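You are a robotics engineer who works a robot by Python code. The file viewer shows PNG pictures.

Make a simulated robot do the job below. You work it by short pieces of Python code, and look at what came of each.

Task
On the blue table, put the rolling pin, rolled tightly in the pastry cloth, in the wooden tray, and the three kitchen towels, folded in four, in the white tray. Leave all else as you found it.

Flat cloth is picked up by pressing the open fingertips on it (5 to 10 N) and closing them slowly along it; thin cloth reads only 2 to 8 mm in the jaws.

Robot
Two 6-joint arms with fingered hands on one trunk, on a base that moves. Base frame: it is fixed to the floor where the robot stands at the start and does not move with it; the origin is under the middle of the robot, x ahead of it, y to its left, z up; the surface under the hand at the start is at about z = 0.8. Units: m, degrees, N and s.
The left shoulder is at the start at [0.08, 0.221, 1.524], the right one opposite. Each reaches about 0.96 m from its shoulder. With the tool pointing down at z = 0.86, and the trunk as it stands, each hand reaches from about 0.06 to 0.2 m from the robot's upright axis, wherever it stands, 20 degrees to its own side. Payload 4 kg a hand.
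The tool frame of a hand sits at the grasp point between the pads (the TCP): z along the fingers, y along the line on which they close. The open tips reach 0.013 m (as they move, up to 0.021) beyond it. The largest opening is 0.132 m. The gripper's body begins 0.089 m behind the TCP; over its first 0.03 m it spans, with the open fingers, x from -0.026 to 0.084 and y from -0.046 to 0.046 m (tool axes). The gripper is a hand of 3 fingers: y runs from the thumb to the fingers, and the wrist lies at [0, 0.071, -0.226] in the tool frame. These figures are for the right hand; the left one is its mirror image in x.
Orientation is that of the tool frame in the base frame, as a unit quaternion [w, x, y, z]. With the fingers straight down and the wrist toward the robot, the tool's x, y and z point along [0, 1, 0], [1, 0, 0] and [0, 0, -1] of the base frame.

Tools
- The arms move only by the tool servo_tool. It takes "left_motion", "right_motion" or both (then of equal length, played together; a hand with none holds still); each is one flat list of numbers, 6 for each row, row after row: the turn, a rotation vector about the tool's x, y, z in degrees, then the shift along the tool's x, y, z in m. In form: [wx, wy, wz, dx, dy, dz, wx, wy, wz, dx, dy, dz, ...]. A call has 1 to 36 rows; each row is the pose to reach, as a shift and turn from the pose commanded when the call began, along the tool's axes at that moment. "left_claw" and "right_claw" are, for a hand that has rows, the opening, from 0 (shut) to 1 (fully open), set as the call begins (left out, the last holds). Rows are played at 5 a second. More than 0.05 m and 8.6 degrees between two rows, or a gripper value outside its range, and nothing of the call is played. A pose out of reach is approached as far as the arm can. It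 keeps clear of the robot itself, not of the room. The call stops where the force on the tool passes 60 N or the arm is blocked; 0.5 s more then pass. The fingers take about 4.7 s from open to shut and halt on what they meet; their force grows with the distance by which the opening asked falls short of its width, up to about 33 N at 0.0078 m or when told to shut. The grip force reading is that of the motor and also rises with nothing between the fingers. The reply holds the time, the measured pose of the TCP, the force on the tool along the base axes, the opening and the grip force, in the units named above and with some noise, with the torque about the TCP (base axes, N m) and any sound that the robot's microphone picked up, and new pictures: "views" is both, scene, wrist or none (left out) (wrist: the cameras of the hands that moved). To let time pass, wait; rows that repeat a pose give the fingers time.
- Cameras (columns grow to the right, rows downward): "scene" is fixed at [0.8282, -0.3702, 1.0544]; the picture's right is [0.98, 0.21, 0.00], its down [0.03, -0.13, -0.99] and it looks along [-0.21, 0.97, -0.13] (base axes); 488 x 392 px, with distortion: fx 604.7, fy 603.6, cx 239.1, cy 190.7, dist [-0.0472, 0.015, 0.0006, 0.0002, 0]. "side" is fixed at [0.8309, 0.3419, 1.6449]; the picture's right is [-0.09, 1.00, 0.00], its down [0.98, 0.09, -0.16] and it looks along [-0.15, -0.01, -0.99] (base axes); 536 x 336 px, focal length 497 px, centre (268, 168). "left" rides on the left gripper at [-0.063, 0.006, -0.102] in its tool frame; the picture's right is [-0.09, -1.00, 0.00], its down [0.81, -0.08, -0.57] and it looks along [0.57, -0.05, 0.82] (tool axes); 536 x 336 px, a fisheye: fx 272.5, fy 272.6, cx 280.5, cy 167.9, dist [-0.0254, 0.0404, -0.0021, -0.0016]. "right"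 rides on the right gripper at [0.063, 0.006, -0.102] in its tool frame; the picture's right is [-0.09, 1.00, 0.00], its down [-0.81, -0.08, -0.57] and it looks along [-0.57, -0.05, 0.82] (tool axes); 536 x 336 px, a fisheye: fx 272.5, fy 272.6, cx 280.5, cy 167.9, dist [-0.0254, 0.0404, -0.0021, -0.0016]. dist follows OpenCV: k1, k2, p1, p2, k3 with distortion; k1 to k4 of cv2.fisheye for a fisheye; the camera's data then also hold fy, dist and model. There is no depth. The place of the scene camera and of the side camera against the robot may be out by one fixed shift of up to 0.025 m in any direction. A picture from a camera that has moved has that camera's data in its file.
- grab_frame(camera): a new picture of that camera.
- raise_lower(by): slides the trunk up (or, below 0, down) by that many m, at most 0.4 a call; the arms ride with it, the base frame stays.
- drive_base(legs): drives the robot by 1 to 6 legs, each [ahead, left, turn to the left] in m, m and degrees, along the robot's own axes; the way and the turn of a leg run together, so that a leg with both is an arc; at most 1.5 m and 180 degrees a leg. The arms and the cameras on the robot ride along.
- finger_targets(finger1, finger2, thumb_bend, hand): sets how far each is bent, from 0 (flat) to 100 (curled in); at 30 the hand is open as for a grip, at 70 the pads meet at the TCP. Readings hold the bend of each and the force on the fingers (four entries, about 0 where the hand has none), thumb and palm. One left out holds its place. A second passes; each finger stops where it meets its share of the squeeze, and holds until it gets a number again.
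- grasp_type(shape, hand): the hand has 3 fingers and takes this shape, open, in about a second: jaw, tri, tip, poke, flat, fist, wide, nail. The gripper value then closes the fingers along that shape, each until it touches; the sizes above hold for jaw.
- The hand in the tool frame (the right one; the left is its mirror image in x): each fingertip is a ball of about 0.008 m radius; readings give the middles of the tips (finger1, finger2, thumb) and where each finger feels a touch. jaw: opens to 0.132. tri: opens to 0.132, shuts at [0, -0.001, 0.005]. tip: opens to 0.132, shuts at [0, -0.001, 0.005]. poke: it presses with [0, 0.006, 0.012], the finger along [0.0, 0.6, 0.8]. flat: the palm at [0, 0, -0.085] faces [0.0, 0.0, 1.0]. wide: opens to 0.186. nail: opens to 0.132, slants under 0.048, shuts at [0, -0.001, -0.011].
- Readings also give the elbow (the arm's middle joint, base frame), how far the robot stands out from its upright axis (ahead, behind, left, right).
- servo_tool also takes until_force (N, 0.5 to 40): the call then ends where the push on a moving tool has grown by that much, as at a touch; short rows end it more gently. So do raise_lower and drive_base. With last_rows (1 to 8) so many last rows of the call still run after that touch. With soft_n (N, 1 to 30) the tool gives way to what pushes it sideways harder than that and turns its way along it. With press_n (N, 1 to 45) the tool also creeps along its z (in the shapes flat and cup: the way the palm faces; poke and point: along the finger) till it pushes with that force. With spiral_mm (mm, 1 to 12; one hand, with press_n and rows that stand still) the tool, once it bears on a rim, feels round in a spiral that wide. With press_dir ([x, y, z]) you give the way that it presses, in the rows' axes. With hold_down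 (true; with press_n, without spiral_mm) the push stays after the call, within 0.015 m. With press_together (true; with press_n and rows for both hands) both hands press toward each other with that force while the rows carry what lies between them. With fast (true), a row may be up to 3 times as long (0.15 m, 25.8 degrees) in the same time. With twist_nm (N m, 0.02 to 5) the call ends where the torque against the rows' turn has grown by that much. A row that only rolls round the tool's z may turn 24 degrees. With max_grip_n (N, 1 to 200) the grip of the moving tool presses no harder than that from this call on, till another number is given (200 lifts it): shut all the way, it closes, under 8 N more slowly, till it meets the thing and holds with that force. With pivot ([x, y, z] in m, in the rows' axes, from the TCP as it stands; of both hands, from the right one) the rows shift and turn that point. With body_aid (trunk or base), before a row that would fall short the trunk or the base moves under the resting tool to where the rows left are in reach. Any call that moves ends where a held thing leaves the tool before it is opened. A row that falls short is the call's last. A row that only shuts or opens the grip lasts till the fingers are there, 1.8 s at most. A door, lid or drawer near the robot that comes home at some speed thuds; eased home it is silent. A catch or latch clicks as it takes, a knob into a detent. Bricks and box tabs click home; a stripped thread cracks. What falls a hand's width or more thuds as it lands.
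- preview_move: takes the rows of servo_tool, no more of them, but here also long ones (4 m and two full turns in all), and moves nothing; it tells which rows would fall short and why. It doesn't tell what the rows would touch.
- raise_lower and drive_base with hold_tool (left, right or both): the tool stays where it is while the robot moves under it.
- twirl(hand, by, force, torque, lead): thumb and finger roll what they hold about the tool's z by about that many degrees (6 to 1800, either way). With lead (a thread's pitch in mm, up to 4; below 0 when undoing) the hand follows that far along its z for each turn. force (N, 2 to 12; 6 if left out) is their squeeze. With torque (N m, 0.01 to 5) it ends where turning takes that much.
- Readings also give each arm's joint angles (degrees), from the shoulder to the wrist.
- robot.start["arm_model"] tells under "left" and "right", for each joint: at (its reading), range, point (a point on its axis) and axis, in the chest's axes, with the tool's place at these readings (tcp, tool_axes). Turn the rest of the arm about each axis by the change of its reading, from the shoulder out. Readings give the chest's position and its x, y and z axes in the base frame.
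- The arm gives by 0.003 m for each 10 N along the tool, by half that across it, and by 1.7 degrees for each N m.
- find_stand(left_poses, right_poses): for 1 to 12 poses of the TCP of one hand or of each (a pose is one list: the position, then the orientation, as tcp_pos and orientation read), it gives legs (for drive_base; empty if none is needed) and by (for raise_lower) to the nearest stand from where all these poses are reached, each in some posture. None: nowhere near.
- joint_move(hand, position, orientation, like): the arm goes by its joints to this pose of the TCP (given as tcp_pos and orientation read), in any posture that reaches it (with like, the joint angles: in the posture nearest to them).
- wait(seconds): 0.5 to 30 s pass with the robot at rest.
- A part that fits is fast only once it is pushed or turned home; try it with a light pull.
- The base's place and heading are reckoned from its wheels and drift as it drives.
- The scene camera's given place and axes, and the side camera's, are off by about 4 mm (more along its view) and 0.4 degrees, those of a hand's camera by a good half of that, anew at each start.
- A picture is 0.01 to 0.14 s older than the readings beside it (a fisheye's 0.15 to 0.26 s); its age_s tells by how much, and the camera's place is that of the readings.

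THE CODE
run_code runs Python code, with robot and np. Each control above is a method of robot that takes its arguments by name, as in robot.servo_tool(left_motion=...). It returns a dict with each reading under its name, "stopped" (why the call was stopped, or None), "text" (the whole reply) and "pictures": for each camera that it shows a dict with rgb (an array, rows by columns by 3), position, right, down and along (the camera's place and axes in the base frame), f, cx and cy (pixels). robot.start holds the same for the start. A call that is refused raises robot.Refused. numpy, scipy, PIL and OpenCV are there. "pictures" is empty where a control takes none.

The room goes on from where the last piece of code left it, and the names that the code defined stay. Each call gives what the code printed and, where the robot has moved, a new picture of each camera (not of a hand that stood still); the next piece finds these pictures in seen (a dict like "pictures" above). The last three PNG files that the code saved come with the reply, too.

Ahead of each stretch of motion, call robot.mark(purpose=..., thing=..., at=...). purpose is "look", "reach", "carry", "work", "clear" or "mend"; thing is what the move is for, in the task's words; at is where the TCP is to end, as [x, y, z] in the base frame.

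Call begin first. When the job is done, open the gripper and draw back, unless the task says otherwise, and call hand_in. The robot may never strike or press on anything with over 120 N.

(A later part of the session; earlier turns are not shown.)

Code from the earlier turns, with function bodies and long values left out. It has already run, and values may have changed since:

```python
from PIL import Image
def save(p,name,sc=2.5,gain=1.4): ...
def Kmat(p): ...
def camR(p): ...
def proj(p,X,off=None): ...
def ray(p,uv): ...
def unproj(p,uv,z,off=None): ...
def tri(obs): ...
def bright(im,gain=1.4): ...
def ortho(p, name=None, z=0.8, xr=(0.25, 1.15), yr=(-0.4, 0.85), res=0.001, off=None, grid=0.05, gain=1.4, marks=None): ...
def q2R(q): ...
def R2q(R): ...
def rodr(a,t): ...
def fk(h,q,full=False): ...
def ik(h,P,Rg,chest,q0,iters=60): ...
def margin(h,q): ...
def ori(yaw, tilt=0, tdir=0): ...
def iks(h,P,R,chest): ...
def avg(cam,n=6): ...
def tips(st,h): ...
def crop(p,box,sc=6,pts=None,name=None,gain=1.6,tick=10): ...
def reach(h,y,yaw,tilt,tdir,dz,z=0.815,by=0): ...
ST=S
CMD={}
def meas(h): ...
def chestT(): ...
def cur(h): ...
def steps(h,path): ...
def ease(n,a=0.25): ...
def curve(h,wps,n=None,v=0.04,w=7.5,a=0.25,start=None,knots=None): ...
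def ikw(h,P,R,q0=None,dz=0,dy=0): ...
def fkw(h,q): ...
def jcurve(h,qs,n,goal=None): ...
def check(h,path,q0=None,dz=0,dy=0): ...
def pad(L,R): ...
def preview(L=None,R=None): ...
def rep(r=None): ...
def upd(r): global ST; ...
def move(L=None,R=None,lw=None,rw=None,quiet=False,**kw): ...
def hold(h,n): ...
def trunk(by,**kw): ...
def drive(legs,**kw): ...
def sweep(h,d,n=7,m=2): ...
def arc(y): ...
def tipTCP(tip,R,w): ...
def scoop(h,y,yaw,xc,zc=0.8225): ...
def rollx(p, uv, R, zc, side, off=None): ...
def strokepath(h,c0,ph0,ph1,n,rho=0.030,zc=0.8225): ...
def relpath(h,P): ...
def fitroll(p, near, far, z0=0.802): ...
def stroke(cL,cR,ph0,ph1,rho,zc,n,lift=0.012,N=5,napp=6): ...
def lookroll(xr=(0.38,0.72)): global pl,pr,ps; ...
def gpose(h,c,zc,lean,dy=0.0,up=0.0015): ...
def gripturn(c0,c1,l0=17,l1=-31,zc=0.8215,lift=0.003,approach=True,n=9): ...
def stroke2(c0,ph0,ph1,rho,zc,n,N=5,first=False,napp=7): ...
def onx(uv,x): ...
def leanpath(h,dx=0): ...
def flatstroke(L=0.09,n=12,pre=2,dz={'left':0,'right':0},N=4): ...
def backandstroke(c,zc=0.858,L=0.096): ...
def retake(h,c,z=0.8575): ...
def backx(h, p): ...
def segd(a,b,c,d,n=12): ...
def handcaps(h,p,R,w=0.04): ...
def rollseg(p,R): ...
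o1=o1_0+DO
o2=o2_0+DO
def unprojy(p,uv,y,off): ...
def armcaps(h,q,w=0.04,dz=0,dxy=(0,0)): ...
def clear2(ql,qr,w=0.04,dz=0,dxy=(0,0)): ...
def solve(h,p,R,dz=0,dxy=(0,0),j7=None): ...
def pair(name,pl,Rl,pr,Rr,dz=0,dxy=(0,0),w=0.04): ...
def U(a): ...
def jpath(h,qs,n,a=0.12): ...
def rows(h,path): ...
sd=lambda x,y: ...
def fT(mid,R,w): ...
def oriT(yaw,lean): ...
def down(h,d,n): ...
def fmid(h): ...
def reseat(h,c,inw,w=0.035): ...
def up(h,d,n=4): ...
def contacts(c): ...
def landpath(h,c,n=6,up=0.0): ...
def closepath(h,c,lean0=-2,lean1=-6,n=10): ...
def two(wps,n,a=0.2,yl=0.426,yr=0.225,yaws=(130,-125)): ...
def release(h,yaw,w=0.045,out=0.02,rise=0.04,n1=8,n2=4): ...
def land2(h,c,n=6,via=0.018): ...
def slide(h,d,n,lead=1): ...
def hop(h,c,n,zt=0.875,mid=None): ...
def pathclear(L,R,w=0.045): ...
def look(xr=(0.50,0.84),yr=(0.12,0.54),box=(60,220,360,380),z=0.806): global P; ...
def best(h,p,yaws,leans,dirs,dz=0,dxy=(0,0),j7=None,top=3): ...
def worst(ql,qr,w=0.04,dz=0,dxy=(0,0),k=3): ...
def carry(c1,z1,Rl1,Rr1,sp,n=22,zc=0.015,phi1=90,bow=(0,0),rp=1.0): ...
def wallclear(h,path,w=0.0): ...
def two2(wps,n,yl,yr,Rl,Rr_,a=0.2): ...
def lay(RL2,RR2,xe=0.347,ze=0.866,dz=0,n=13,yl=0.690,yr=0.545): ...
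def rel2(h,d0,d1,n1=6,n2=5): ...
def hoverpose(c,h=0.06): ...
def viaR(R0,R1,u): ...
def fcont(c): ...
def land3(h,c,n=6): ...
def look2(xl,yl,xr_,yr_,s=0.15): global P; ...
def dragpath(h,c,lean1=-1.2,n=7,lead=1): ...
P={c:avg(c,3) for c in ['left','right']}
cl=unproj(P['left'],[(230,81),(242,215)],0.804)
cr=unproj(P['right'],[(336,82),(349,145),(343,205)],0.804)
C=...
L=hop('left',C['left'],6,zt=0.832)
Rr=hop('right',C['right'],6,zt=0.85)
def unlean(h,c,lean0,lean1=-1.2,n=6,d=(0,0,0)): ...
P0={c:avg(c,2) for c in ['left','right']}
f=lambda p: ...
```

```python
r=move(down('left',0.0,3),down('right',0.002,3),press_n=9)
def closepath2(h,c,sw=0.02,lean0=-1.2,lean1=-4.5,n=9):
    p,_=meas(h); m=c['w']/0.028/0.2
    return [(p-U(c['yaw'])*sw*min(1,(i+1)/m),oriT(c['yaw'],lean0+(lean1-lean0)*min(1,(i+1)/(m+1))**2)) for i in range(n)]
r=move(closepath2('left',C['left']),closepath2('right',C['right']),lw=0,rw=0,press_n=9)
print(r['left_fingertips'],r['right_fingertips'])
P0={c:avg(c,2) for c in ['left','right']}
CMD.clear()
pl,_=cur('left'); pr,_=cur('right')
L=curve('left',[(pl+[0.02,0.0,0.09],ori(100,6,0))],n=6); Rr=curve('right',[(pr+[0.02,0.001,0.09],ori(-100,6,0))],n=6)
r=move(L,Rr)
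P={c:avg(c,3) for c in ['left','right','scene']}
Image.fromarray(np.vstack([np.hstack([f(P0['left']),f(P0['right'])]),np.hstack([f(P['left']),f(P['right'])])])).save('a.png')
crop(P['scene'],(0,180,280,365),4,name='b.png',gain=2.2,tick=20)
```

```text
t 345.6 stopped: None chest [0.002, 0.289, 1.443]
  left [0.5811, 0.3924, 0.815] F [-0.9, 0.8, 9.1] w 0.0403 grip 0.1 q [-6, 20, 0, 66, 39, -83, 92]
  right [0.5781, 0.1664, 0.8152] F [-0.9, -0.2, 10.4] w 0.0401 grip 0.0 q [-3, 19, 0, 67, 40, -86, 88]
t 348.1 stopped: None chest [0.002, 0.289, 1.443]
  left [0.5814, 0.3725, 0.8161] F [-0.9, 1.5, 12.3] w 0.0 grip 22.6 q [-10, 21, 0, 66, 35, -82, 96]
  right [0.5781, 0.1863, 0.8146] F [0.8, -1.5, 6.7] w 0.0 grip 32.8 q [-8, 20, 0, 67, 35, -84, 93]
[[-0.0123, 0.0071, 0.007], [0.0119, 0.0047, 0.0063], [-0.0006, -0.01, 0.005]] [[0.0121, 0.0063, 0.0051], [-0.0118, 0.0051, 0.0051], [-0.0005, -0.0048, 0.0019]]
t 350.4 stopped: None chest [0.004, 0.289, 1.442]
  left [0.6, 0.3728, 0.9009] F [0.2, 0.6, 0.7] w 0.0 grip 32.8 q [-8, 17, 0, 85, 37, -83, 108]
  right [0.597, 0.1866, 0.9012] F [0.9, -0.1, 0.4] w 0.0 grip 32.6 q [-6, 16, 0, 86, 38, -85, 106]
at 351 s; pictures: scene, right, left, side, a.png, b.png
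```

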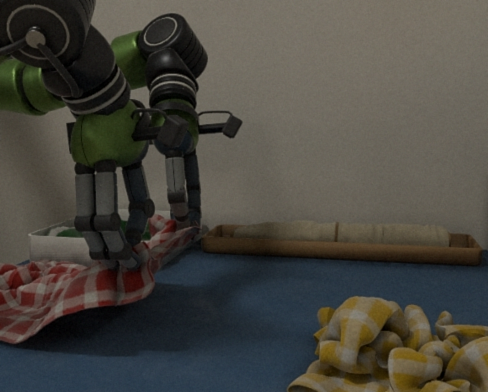

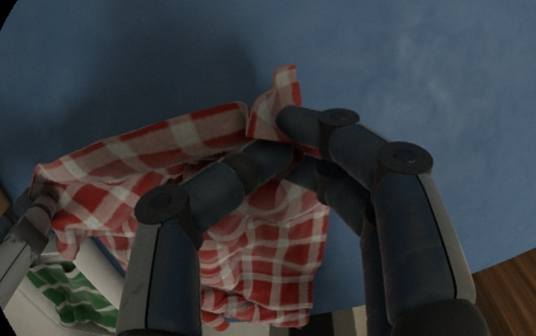

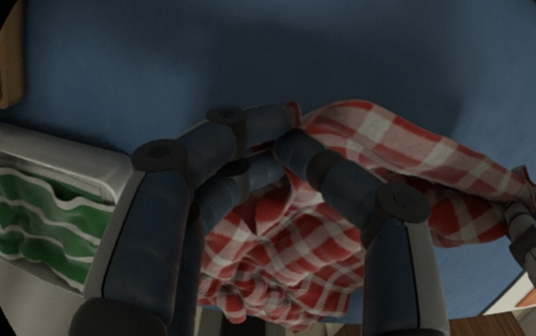

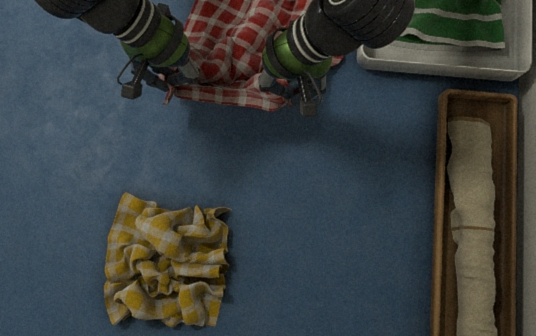

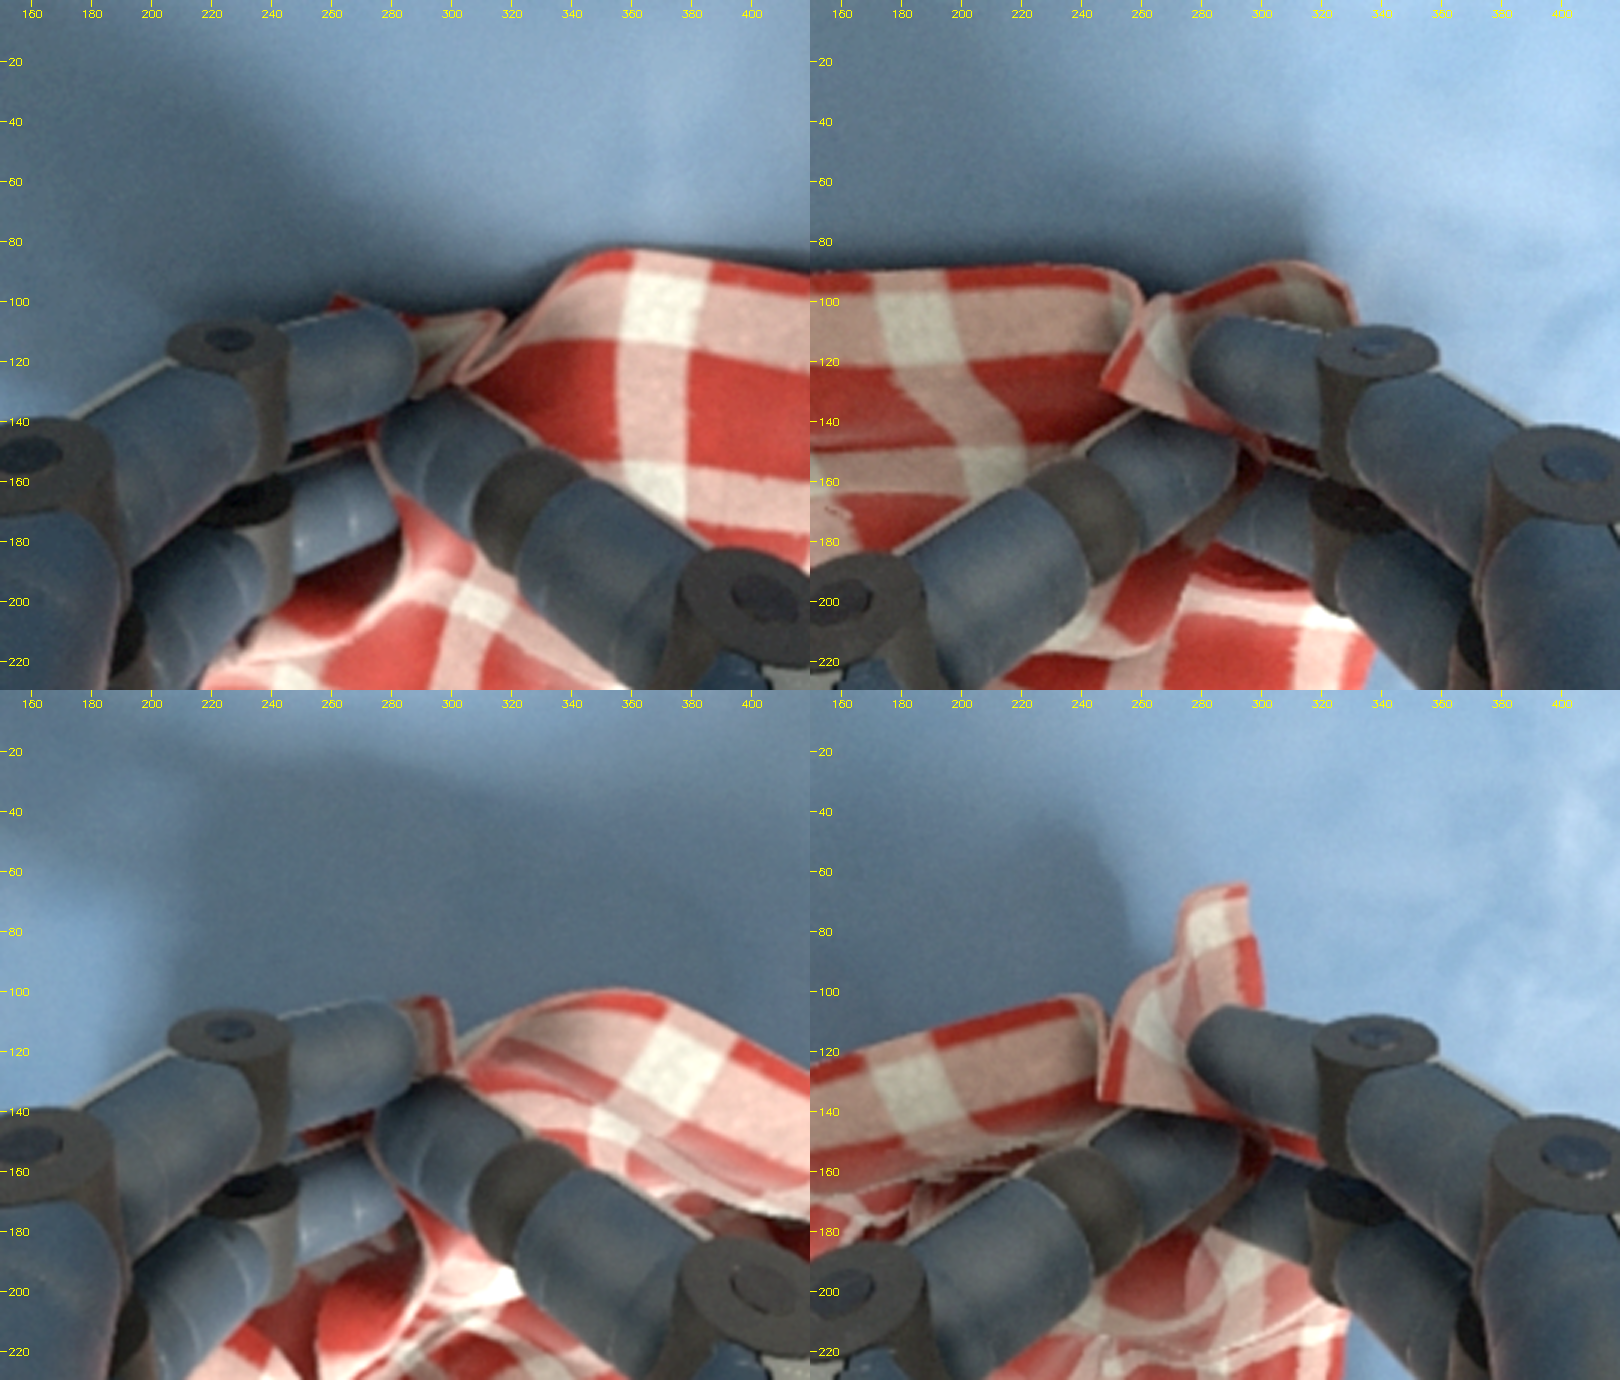

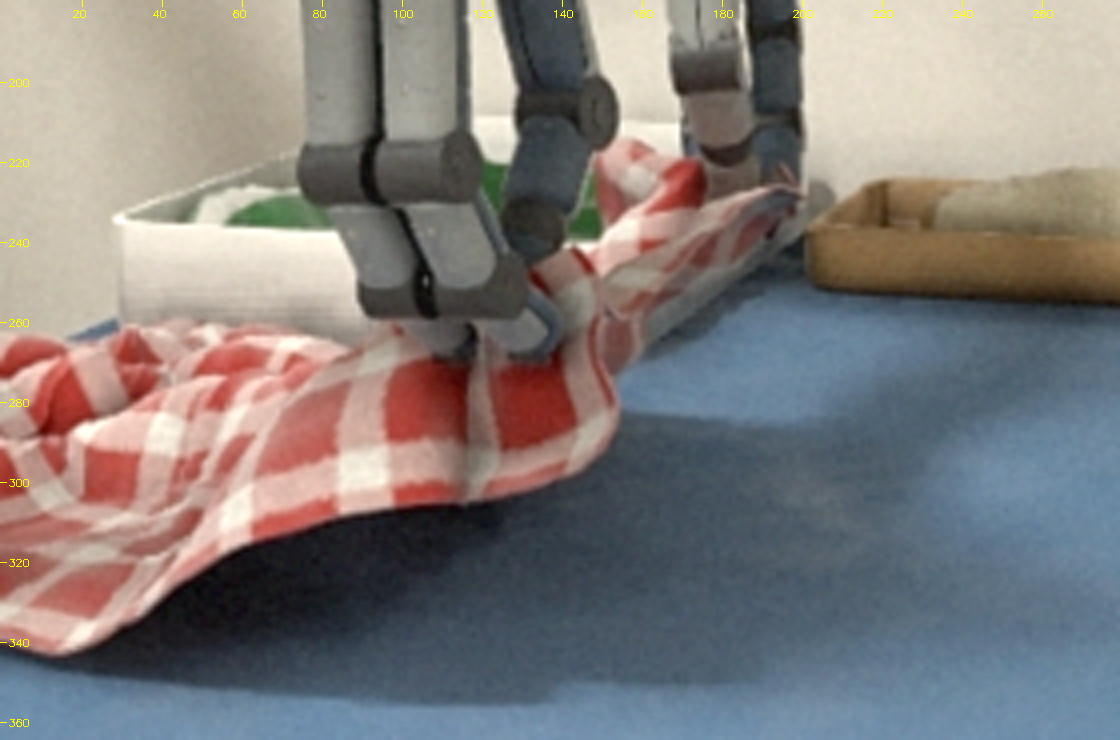

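```python
def two3(wps,n,yl,yr,a=0.2,yaws=(100,-100)):
    L=curve('left',[((x,yl,z),ori(yaws[0],t,0)) for x,z,t in wps],n=n,a=a); R=curve('right',[((x,yr,z),ori(yaws[1],t,0)) for x,z,t in wps],n=n,a=a)
    return L,R
L=curve('left',[((0.62,0.39,1.05),ori(100,22,0)),((0.70,0.402,1.245),ori(100,38,0))],n=14,a=0.2)
Rr=curve('right',[((0.62,0.19,1.05),ori(-100,22,0)),((0.70,0.198,1.245),ori(-100,38,0))],n=14,a=0.2)
print(check('left',L),check('right',Rr),steps('left',L)); t=preview(L,Rr); assert t.startswith('every'),t
robot.mark(purpose='work',thing='red kitchen towel',at=[0.70,0.402,1.245])
r=move(L,Rr)
P={c:avg(c,4) for c in ['left','right','scene','side']}
save(P['scene'],'a.png',2,1.8); crop(P['side'],(100,0,400,240),4,name='b.png',gain=1.8,tick=20)
Image.fromarray(np.hstack([bright(P['left']['rgb'],2),bright(P['right']['rgb'],2)])).resize((1608,504)).save('c.png')
```

```text
err 0.0001 margin 20 q [-5, 35, 0, 110, 36, -95, 110] err 0.0001 margin 21 q [-7, 35, 0, 109, 34, -94, 112] (np.float64(0.03028291627186771), np.float64(3.2656109183935316))
t 354.0 stopped: None chest [0.005, 0.289, 1.442]
  left [0.6984, 0.3994, 1.24] F [0.3, -7.3, 0.6] w 0.0 grip 33.3 q [-5, 34, 0, 111, 36, -95, 110]
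  right [0.6983, 0.2012, 1.2424] F [-0.3, 7.6, 0.8] w 0.0 grip 33.0 q [-8, 34, 0, 111, 34, -94, 112]
at 357 s; pictures: scene, right, left, side, a.png, b.png, c.png
```

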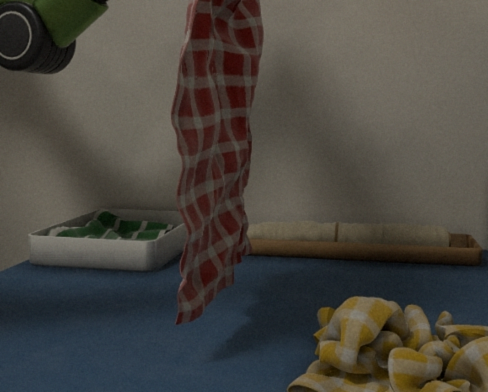

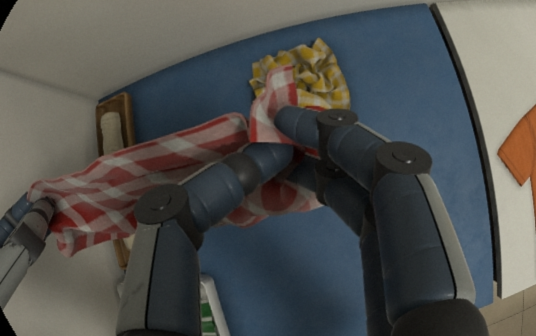

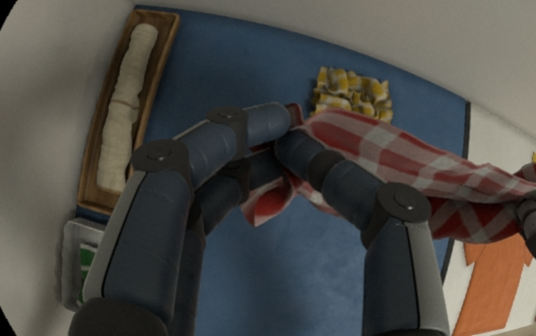

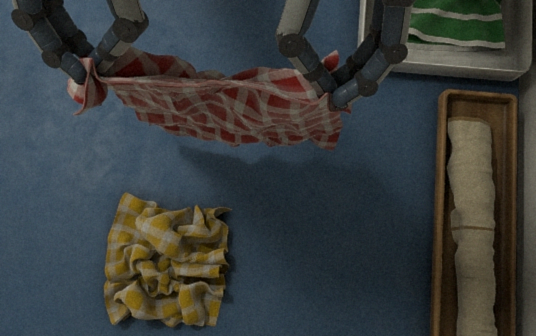

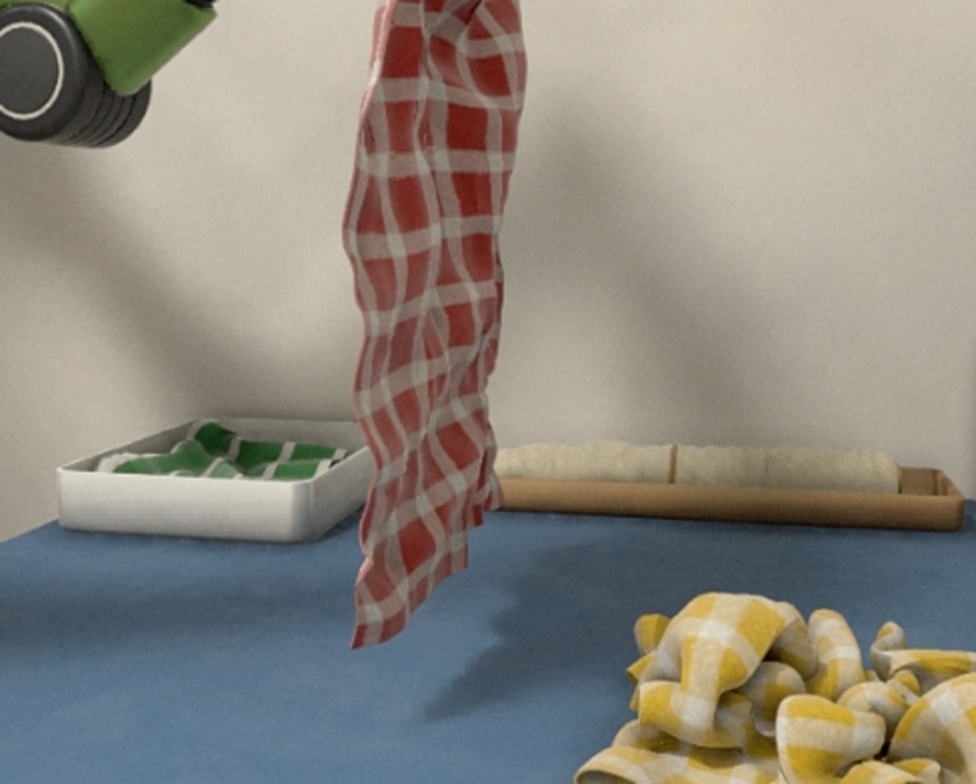

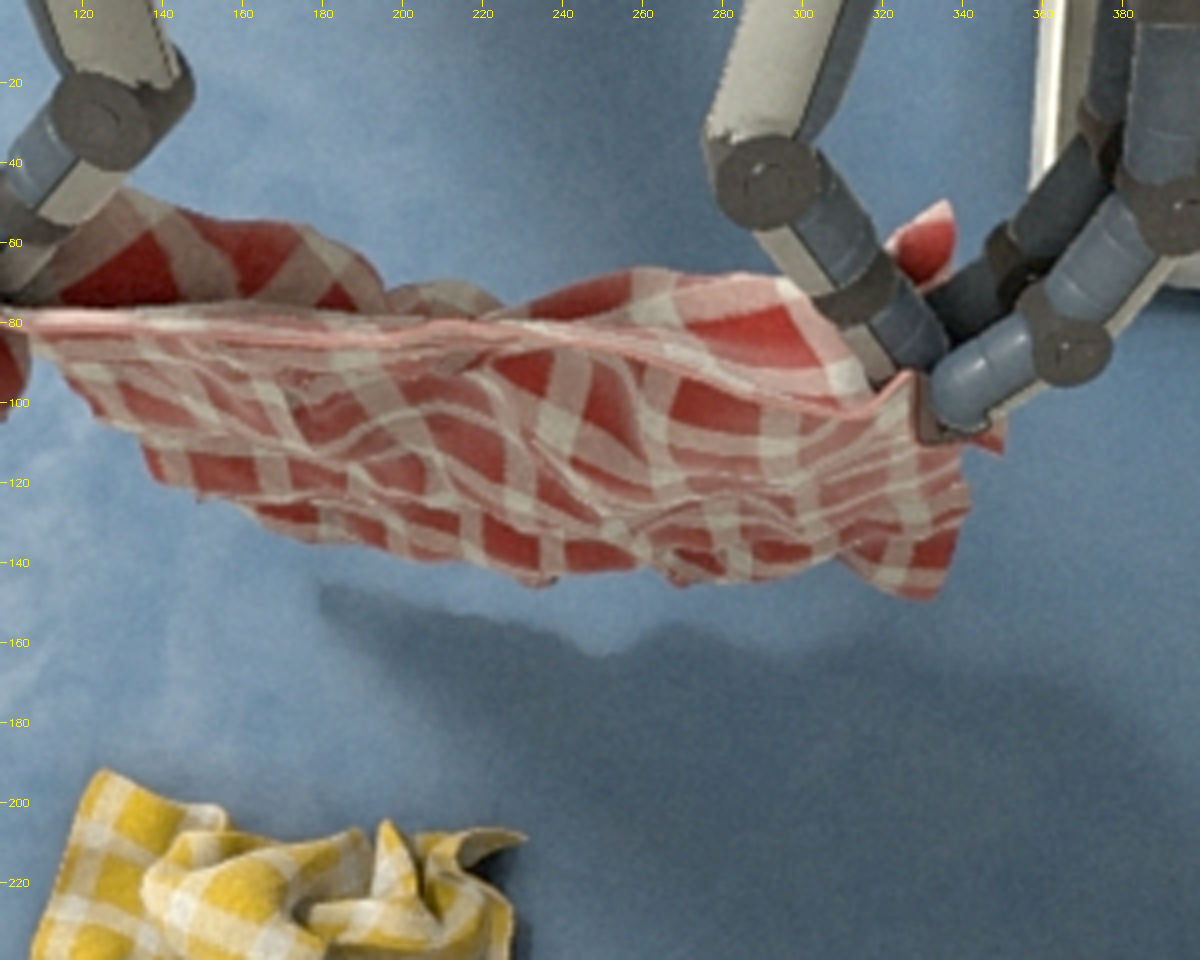

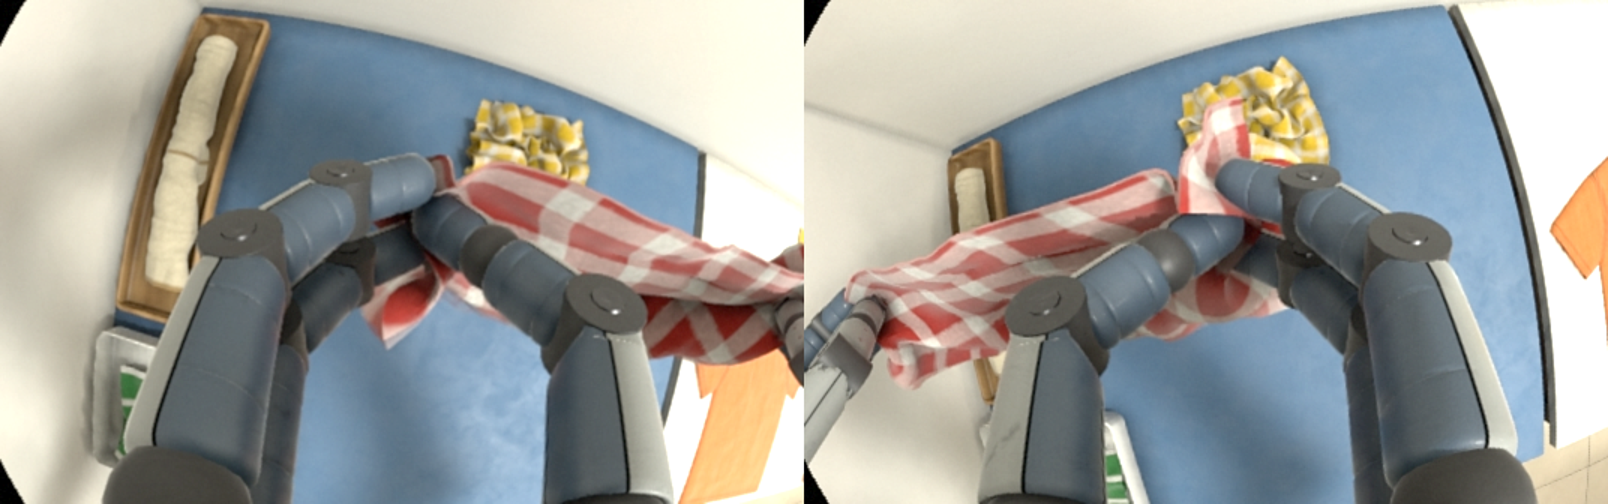

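```python
print('BR',tri([(P['scene'],(176,324),o2),(P['side'],(149,124),o1)]))
print('BL',tri([(P['scene'],(251,254),o2),(P['side'],(332,149),o1)]))
print('mid',tri([(P['scene'],(233,284),o2),(P['side'],(235,146),o1)]))
for x,z,t in ((0.53,1.03,38),(0.51,1.02,30),(0.51,1.02,20),(0.58,1.09,38),(0.69,0.83,10)):
    pair('x%.2f'%x,(x,0.398,z),ori(100,t,0),(x,0.202,z),ori(-100,t,0),w=0)
```

```text
BR (array([0.65842442, 0.14877956, 0.8500848 ]), [np.float64(0.0015007451610692408), np.float64(0.0015007451610691087)])
BL (array([0.67083021, 0.44667709, 0.84486848]), [np.float64(0.0006270345410455077), np.float64(0.0006270345410453925)])
mid (array([0.68048341, 0.29041042, 0.84775683]), [np.float64(0.00048577764660005806), np.float64(0.0004857776465999137)])
x0.53      L e0.000 m 20 [ -8  -8 127  35 -73  98] | R e0.000 m 21 [-12  -7 126  32 -71 101] | clr 0.099 ymax 0.571
x0.51      L e0.000 m 20 [ -8  -6 127  35 -80 104] | R e0.000 m 20 [-12  -6 127  32 -78 107] | clr 0.099 ymax 0.569
x0.51      L e0.000 m 23 [ -7   0 124  36 -91 111] | R e0.000 m 24 [-11   1 123  34 -89 114] | clr 0.099 ymax 0.569
x0.58      L e0.000 m 22 [ -7   4 125  35 -82 103] | R e0.000 m 22 [-10   5 125  32 -80 105] | clr 0.099 ymax 0.569
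x0.69      L e0.000 m 47 [ -4  32  49  42 -66  88] | R e0.000 m 46 [ -7  32  48  42 -64  90] | clr 0.099 ymax 0.569
at 357 s; pictures: none, as the robot has not moved
```

```python
L,Rr=two3([(0.722,1.215,38),(0.712,1.197,38),(0.675,1.172,37),(0.61,1.108,33),(0.55,1.04,26)],17,0.3985,0.2015,a=0.15)
print(check('left',L),check('right',Rr),steps('left',L)); t=preview(L,Rr); assert t.startswith('every'),t
robot.mark(purpose='work',thing='red kitchen towel',at=[0.55,0.398,1.04])
r=move(L,Rr)
look(xr=(0.40,0.76),yr=(0.08,0.52),box=(0,60,360,392),z=0.804)
```

```text
err 0.0000 margin 21 q [-7, 4, 0, 122, 36, -88, 108] err 0.0000 margin 22 q [-10, 4, 0, 121, 33, -86, 110] (np.float64(0.019445427059704663), np.float64(1.4488873684194128))
t 360.7 stopped: None chest [0.003, 0.289, 1.442]
  left [0.5486, 0.3978, 1.035] F [0.8, -2.9, 0.3] w 0.0 grip 32.9 q [-7, 3, 0, 122, 35, -87, 108]
  right [0.5496, 0.2028, 1.0385] F [0.3, 4.0, 1.1] w 0.0 grip 32.7 q [-10, 4, 0, 122, 33, -86, 110]
at 361 s; pictures: scene, right, left, side, a.png, b.png, c.png
```

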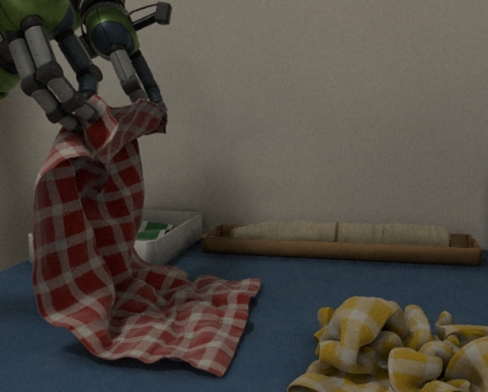

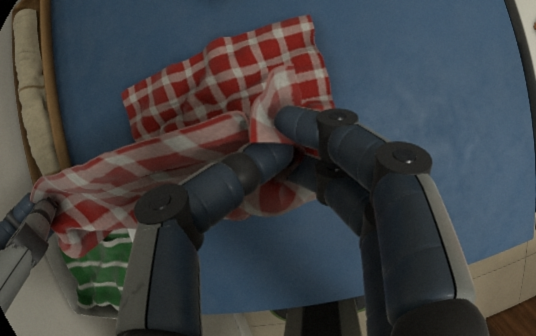

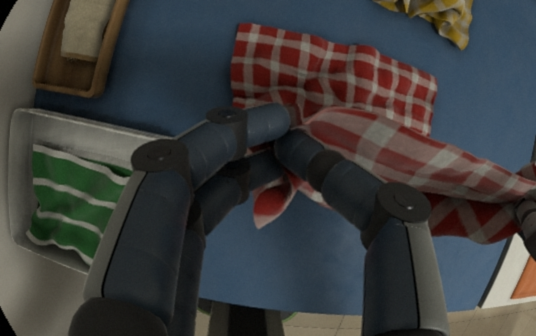

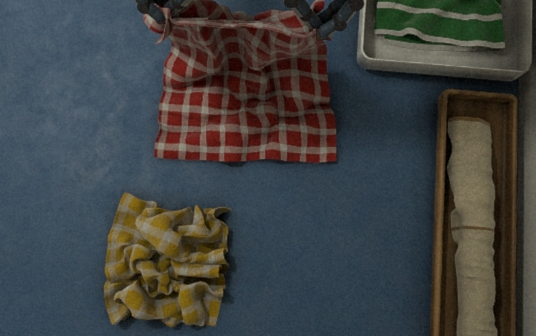

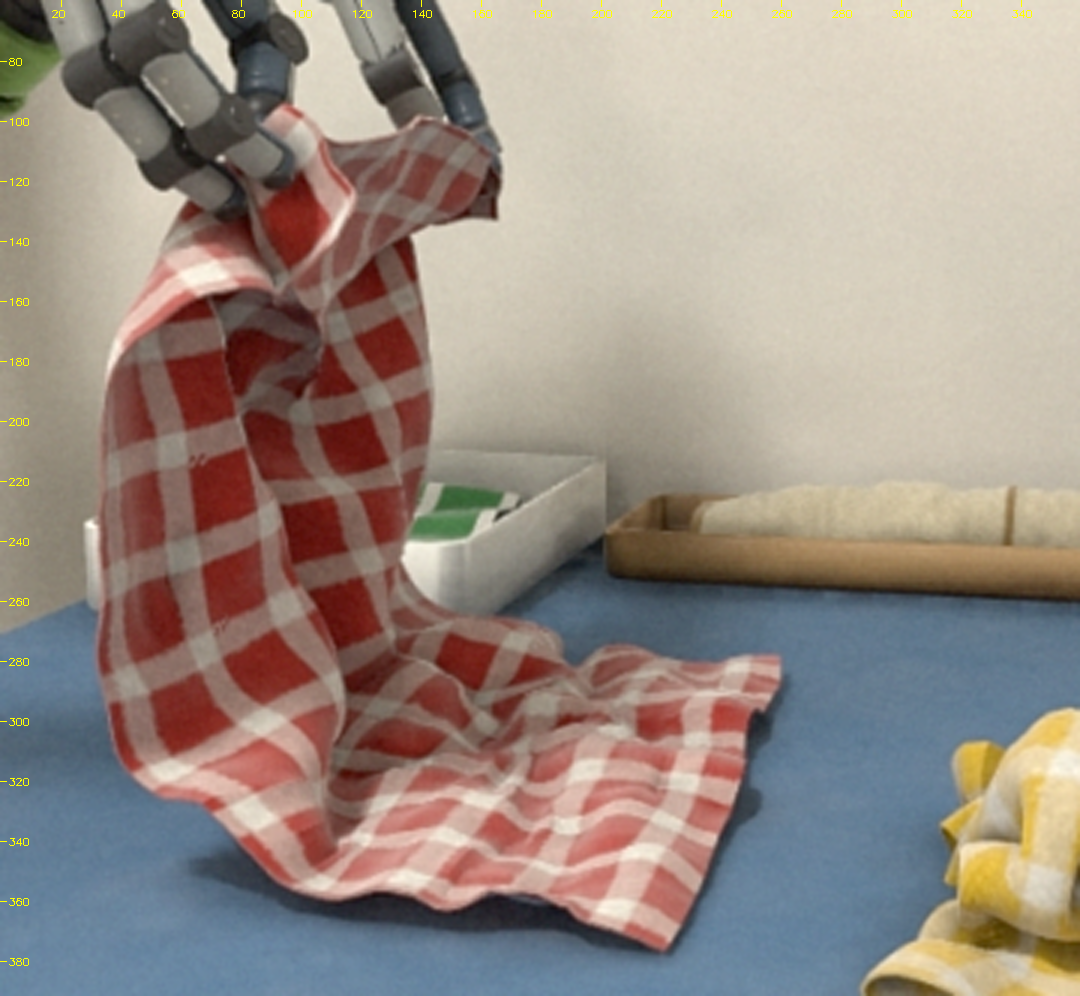

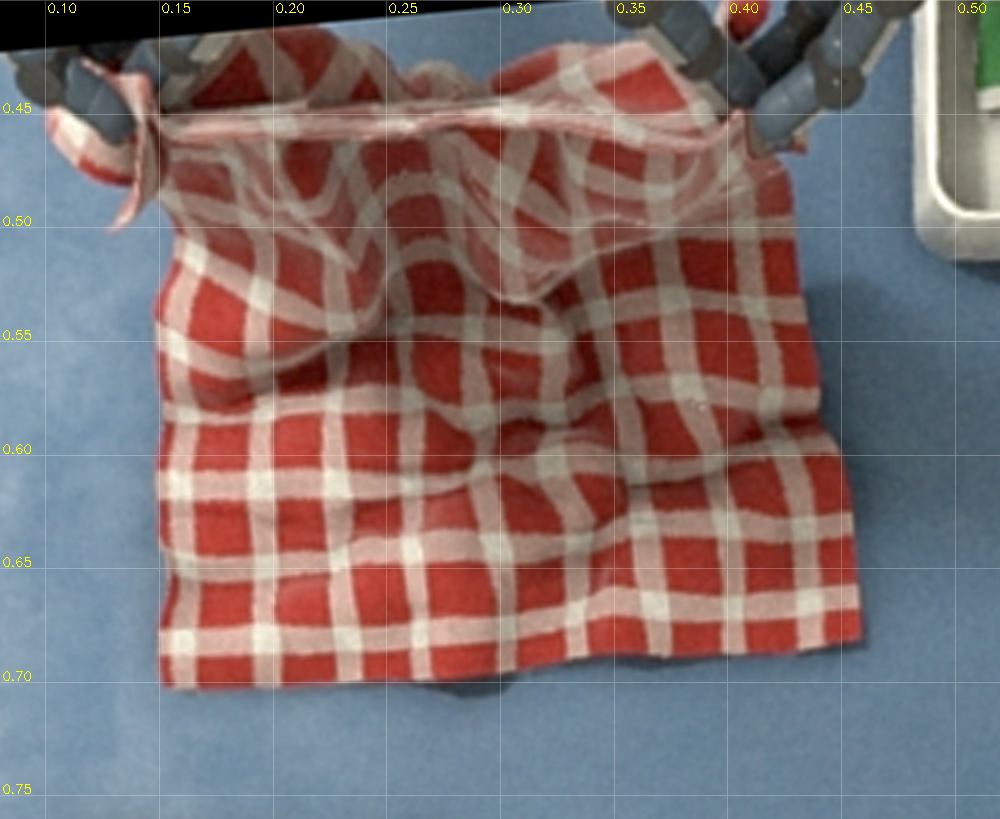

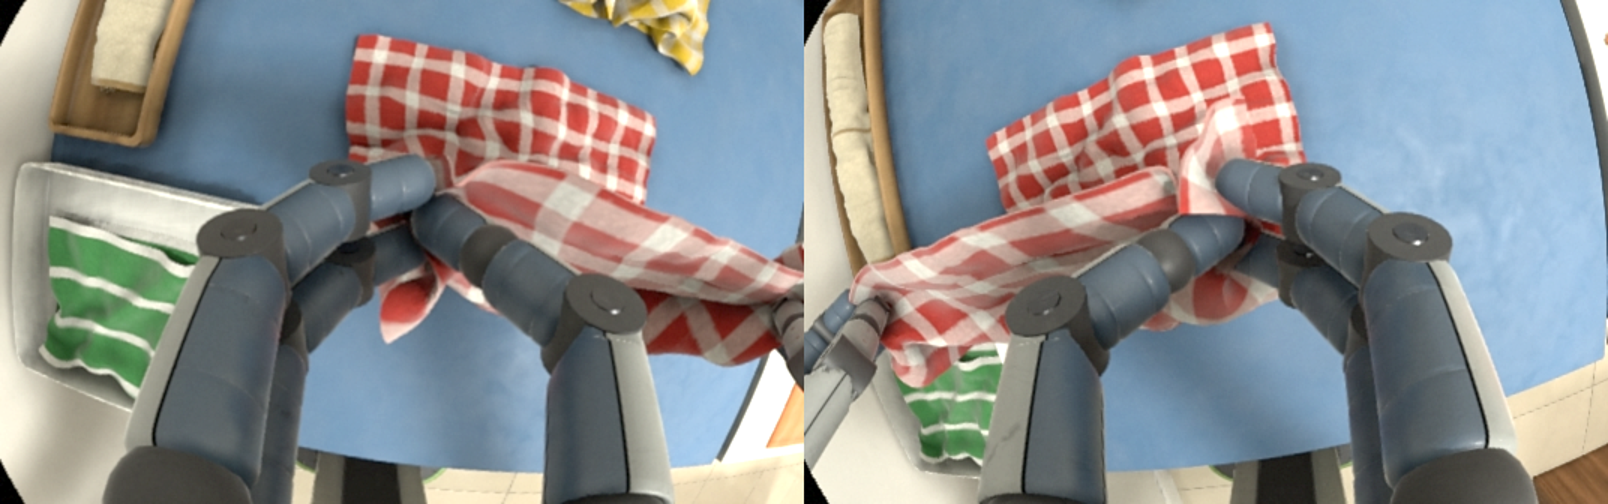

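```python
W=[(0.52,1.003,26,0.0),(0.555,0.982,26,0.3),(0.612,0.942,22,0.6),(0.652,0.885,12,0.9),(0.671,0.838,3,1.0)]
L=curve('left',[((x-0.0085*u,0.3985+0.014*u,z),ori(100-3*u,t,0)) for x,z,t,u in W],n=16,a=0.15)
Rr=curve('right',[((x+0.0085*u,0.2025+0.016*u,z),ori(-100+12*u,t,0)) for x,z,t,u in W],n=16,a=0.15)
print(check('left',L),check('right',Rr),steps('left',L)); t=preview(L,Rr); assert t.startswith('every'),t
robot.mark(purpose='work',thing='red kitchen towel',at=[0.662,0.412,0.82])
r=move(L,Rr)
look(xr=(0.40,0.76),yr=(0.08,0.52),box=(0,200,320,392),z=0.808)
```

```text
err 0.0001 margin 24 q [-3, 32, 0, 51, 41, -76, 91] err 0.0001 margin 24 q [-8, 41, 0, 34, 41, -73, 83] (np.float64(0.022305177277164932), np.float64(3.4170809932639723))
t 364.4 stopped: None chest [0.005, 0.289, 1.442]
  left [0.6609, 0.4133, 0.8324] F [0.4, -1.9, 1.3] w 0.0 grip 32.7 q [-3, 30, 0, 53, 40, -76, 91]
  right [0.6792, 0.2182, 0.8349] F [0.8, 2.1, 0.5] w 0.0 grip 33.1 q [-8, 39, 0, 38, 41, -74, 84]
at 364 s; pictures: scene, right, left, side, a.png, b.png, c.png
```

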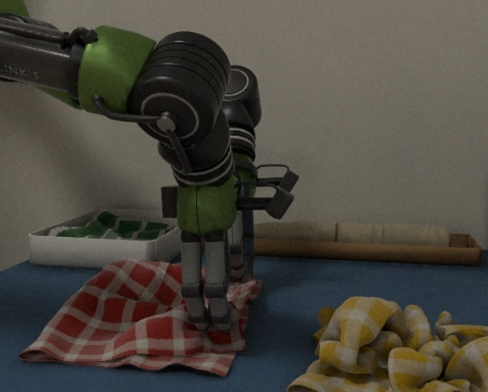

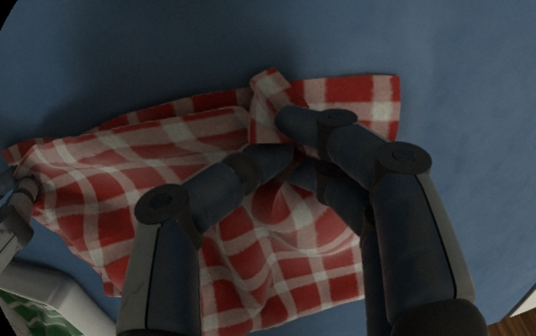

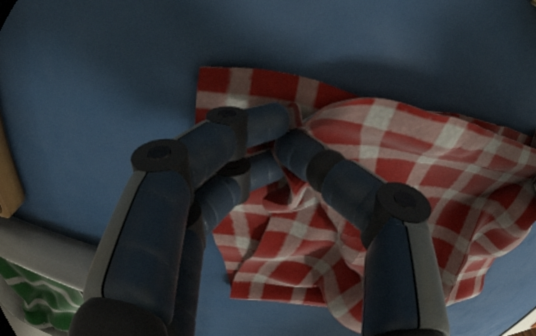

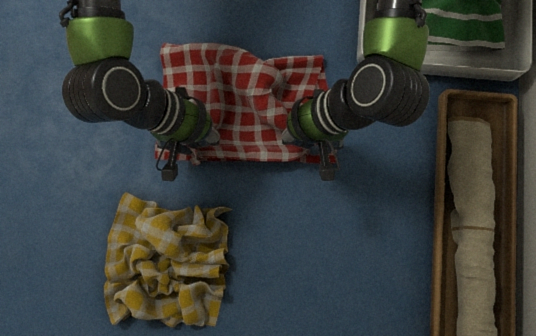

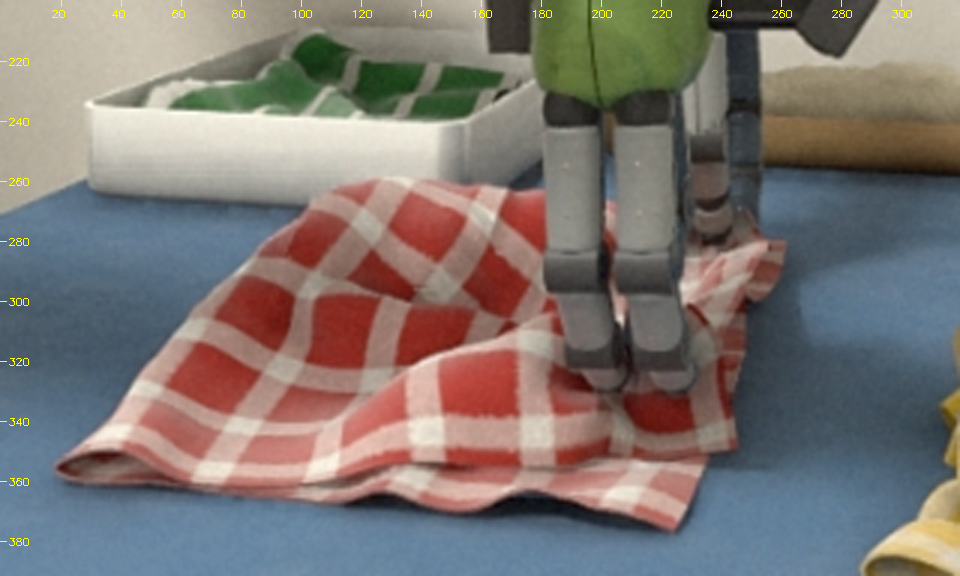

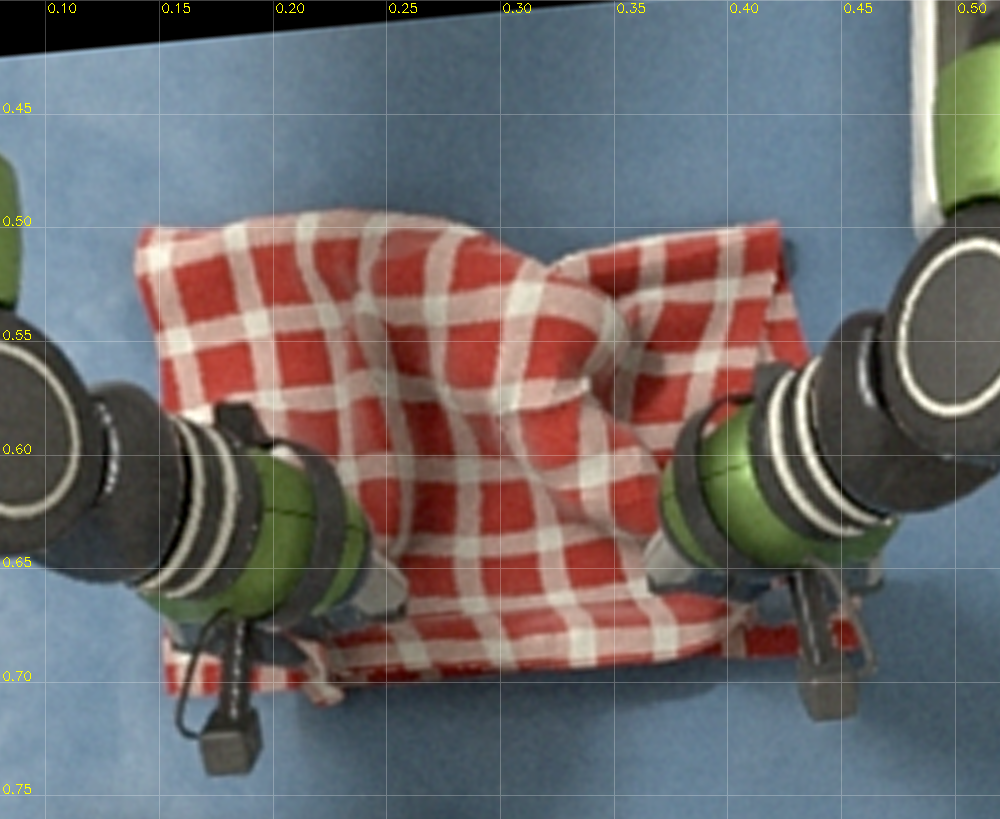

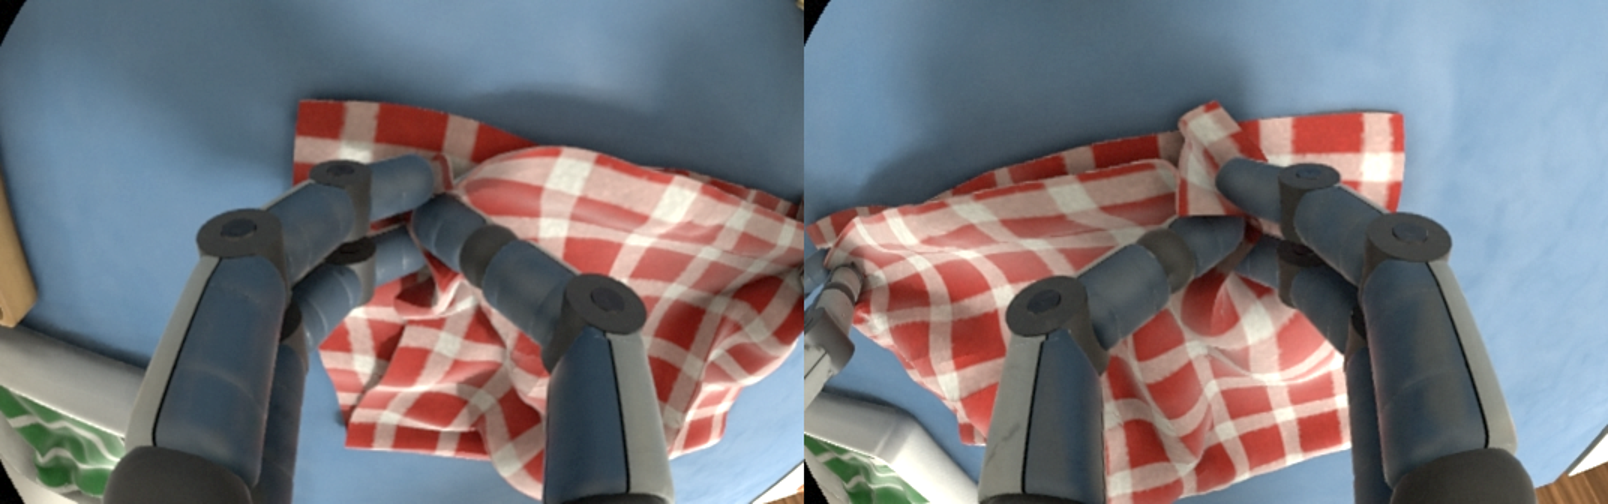

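```python
crop(P['right'],(200,50,420,250),5,name='a.png',gain=2.2,tick=10); crop(P['left'],(180,50,400,290),5,name='b.png',gain=2.2,tick=10)
crop(P['scene'],(150,260,290,385),8,name='c.png',gain=2.2,tick=10)
print(tri([(P['right'],(273,67)),(P['scene'],(245,349),o2)]))
```

```text
(array([0.71038655, 0.21983766, 0.80165303]), [np.float64(0.0013492388537532038), np.float64(0.0013492388537532313)])
at 364 s; pictures: a.png, b.png, c.png
```

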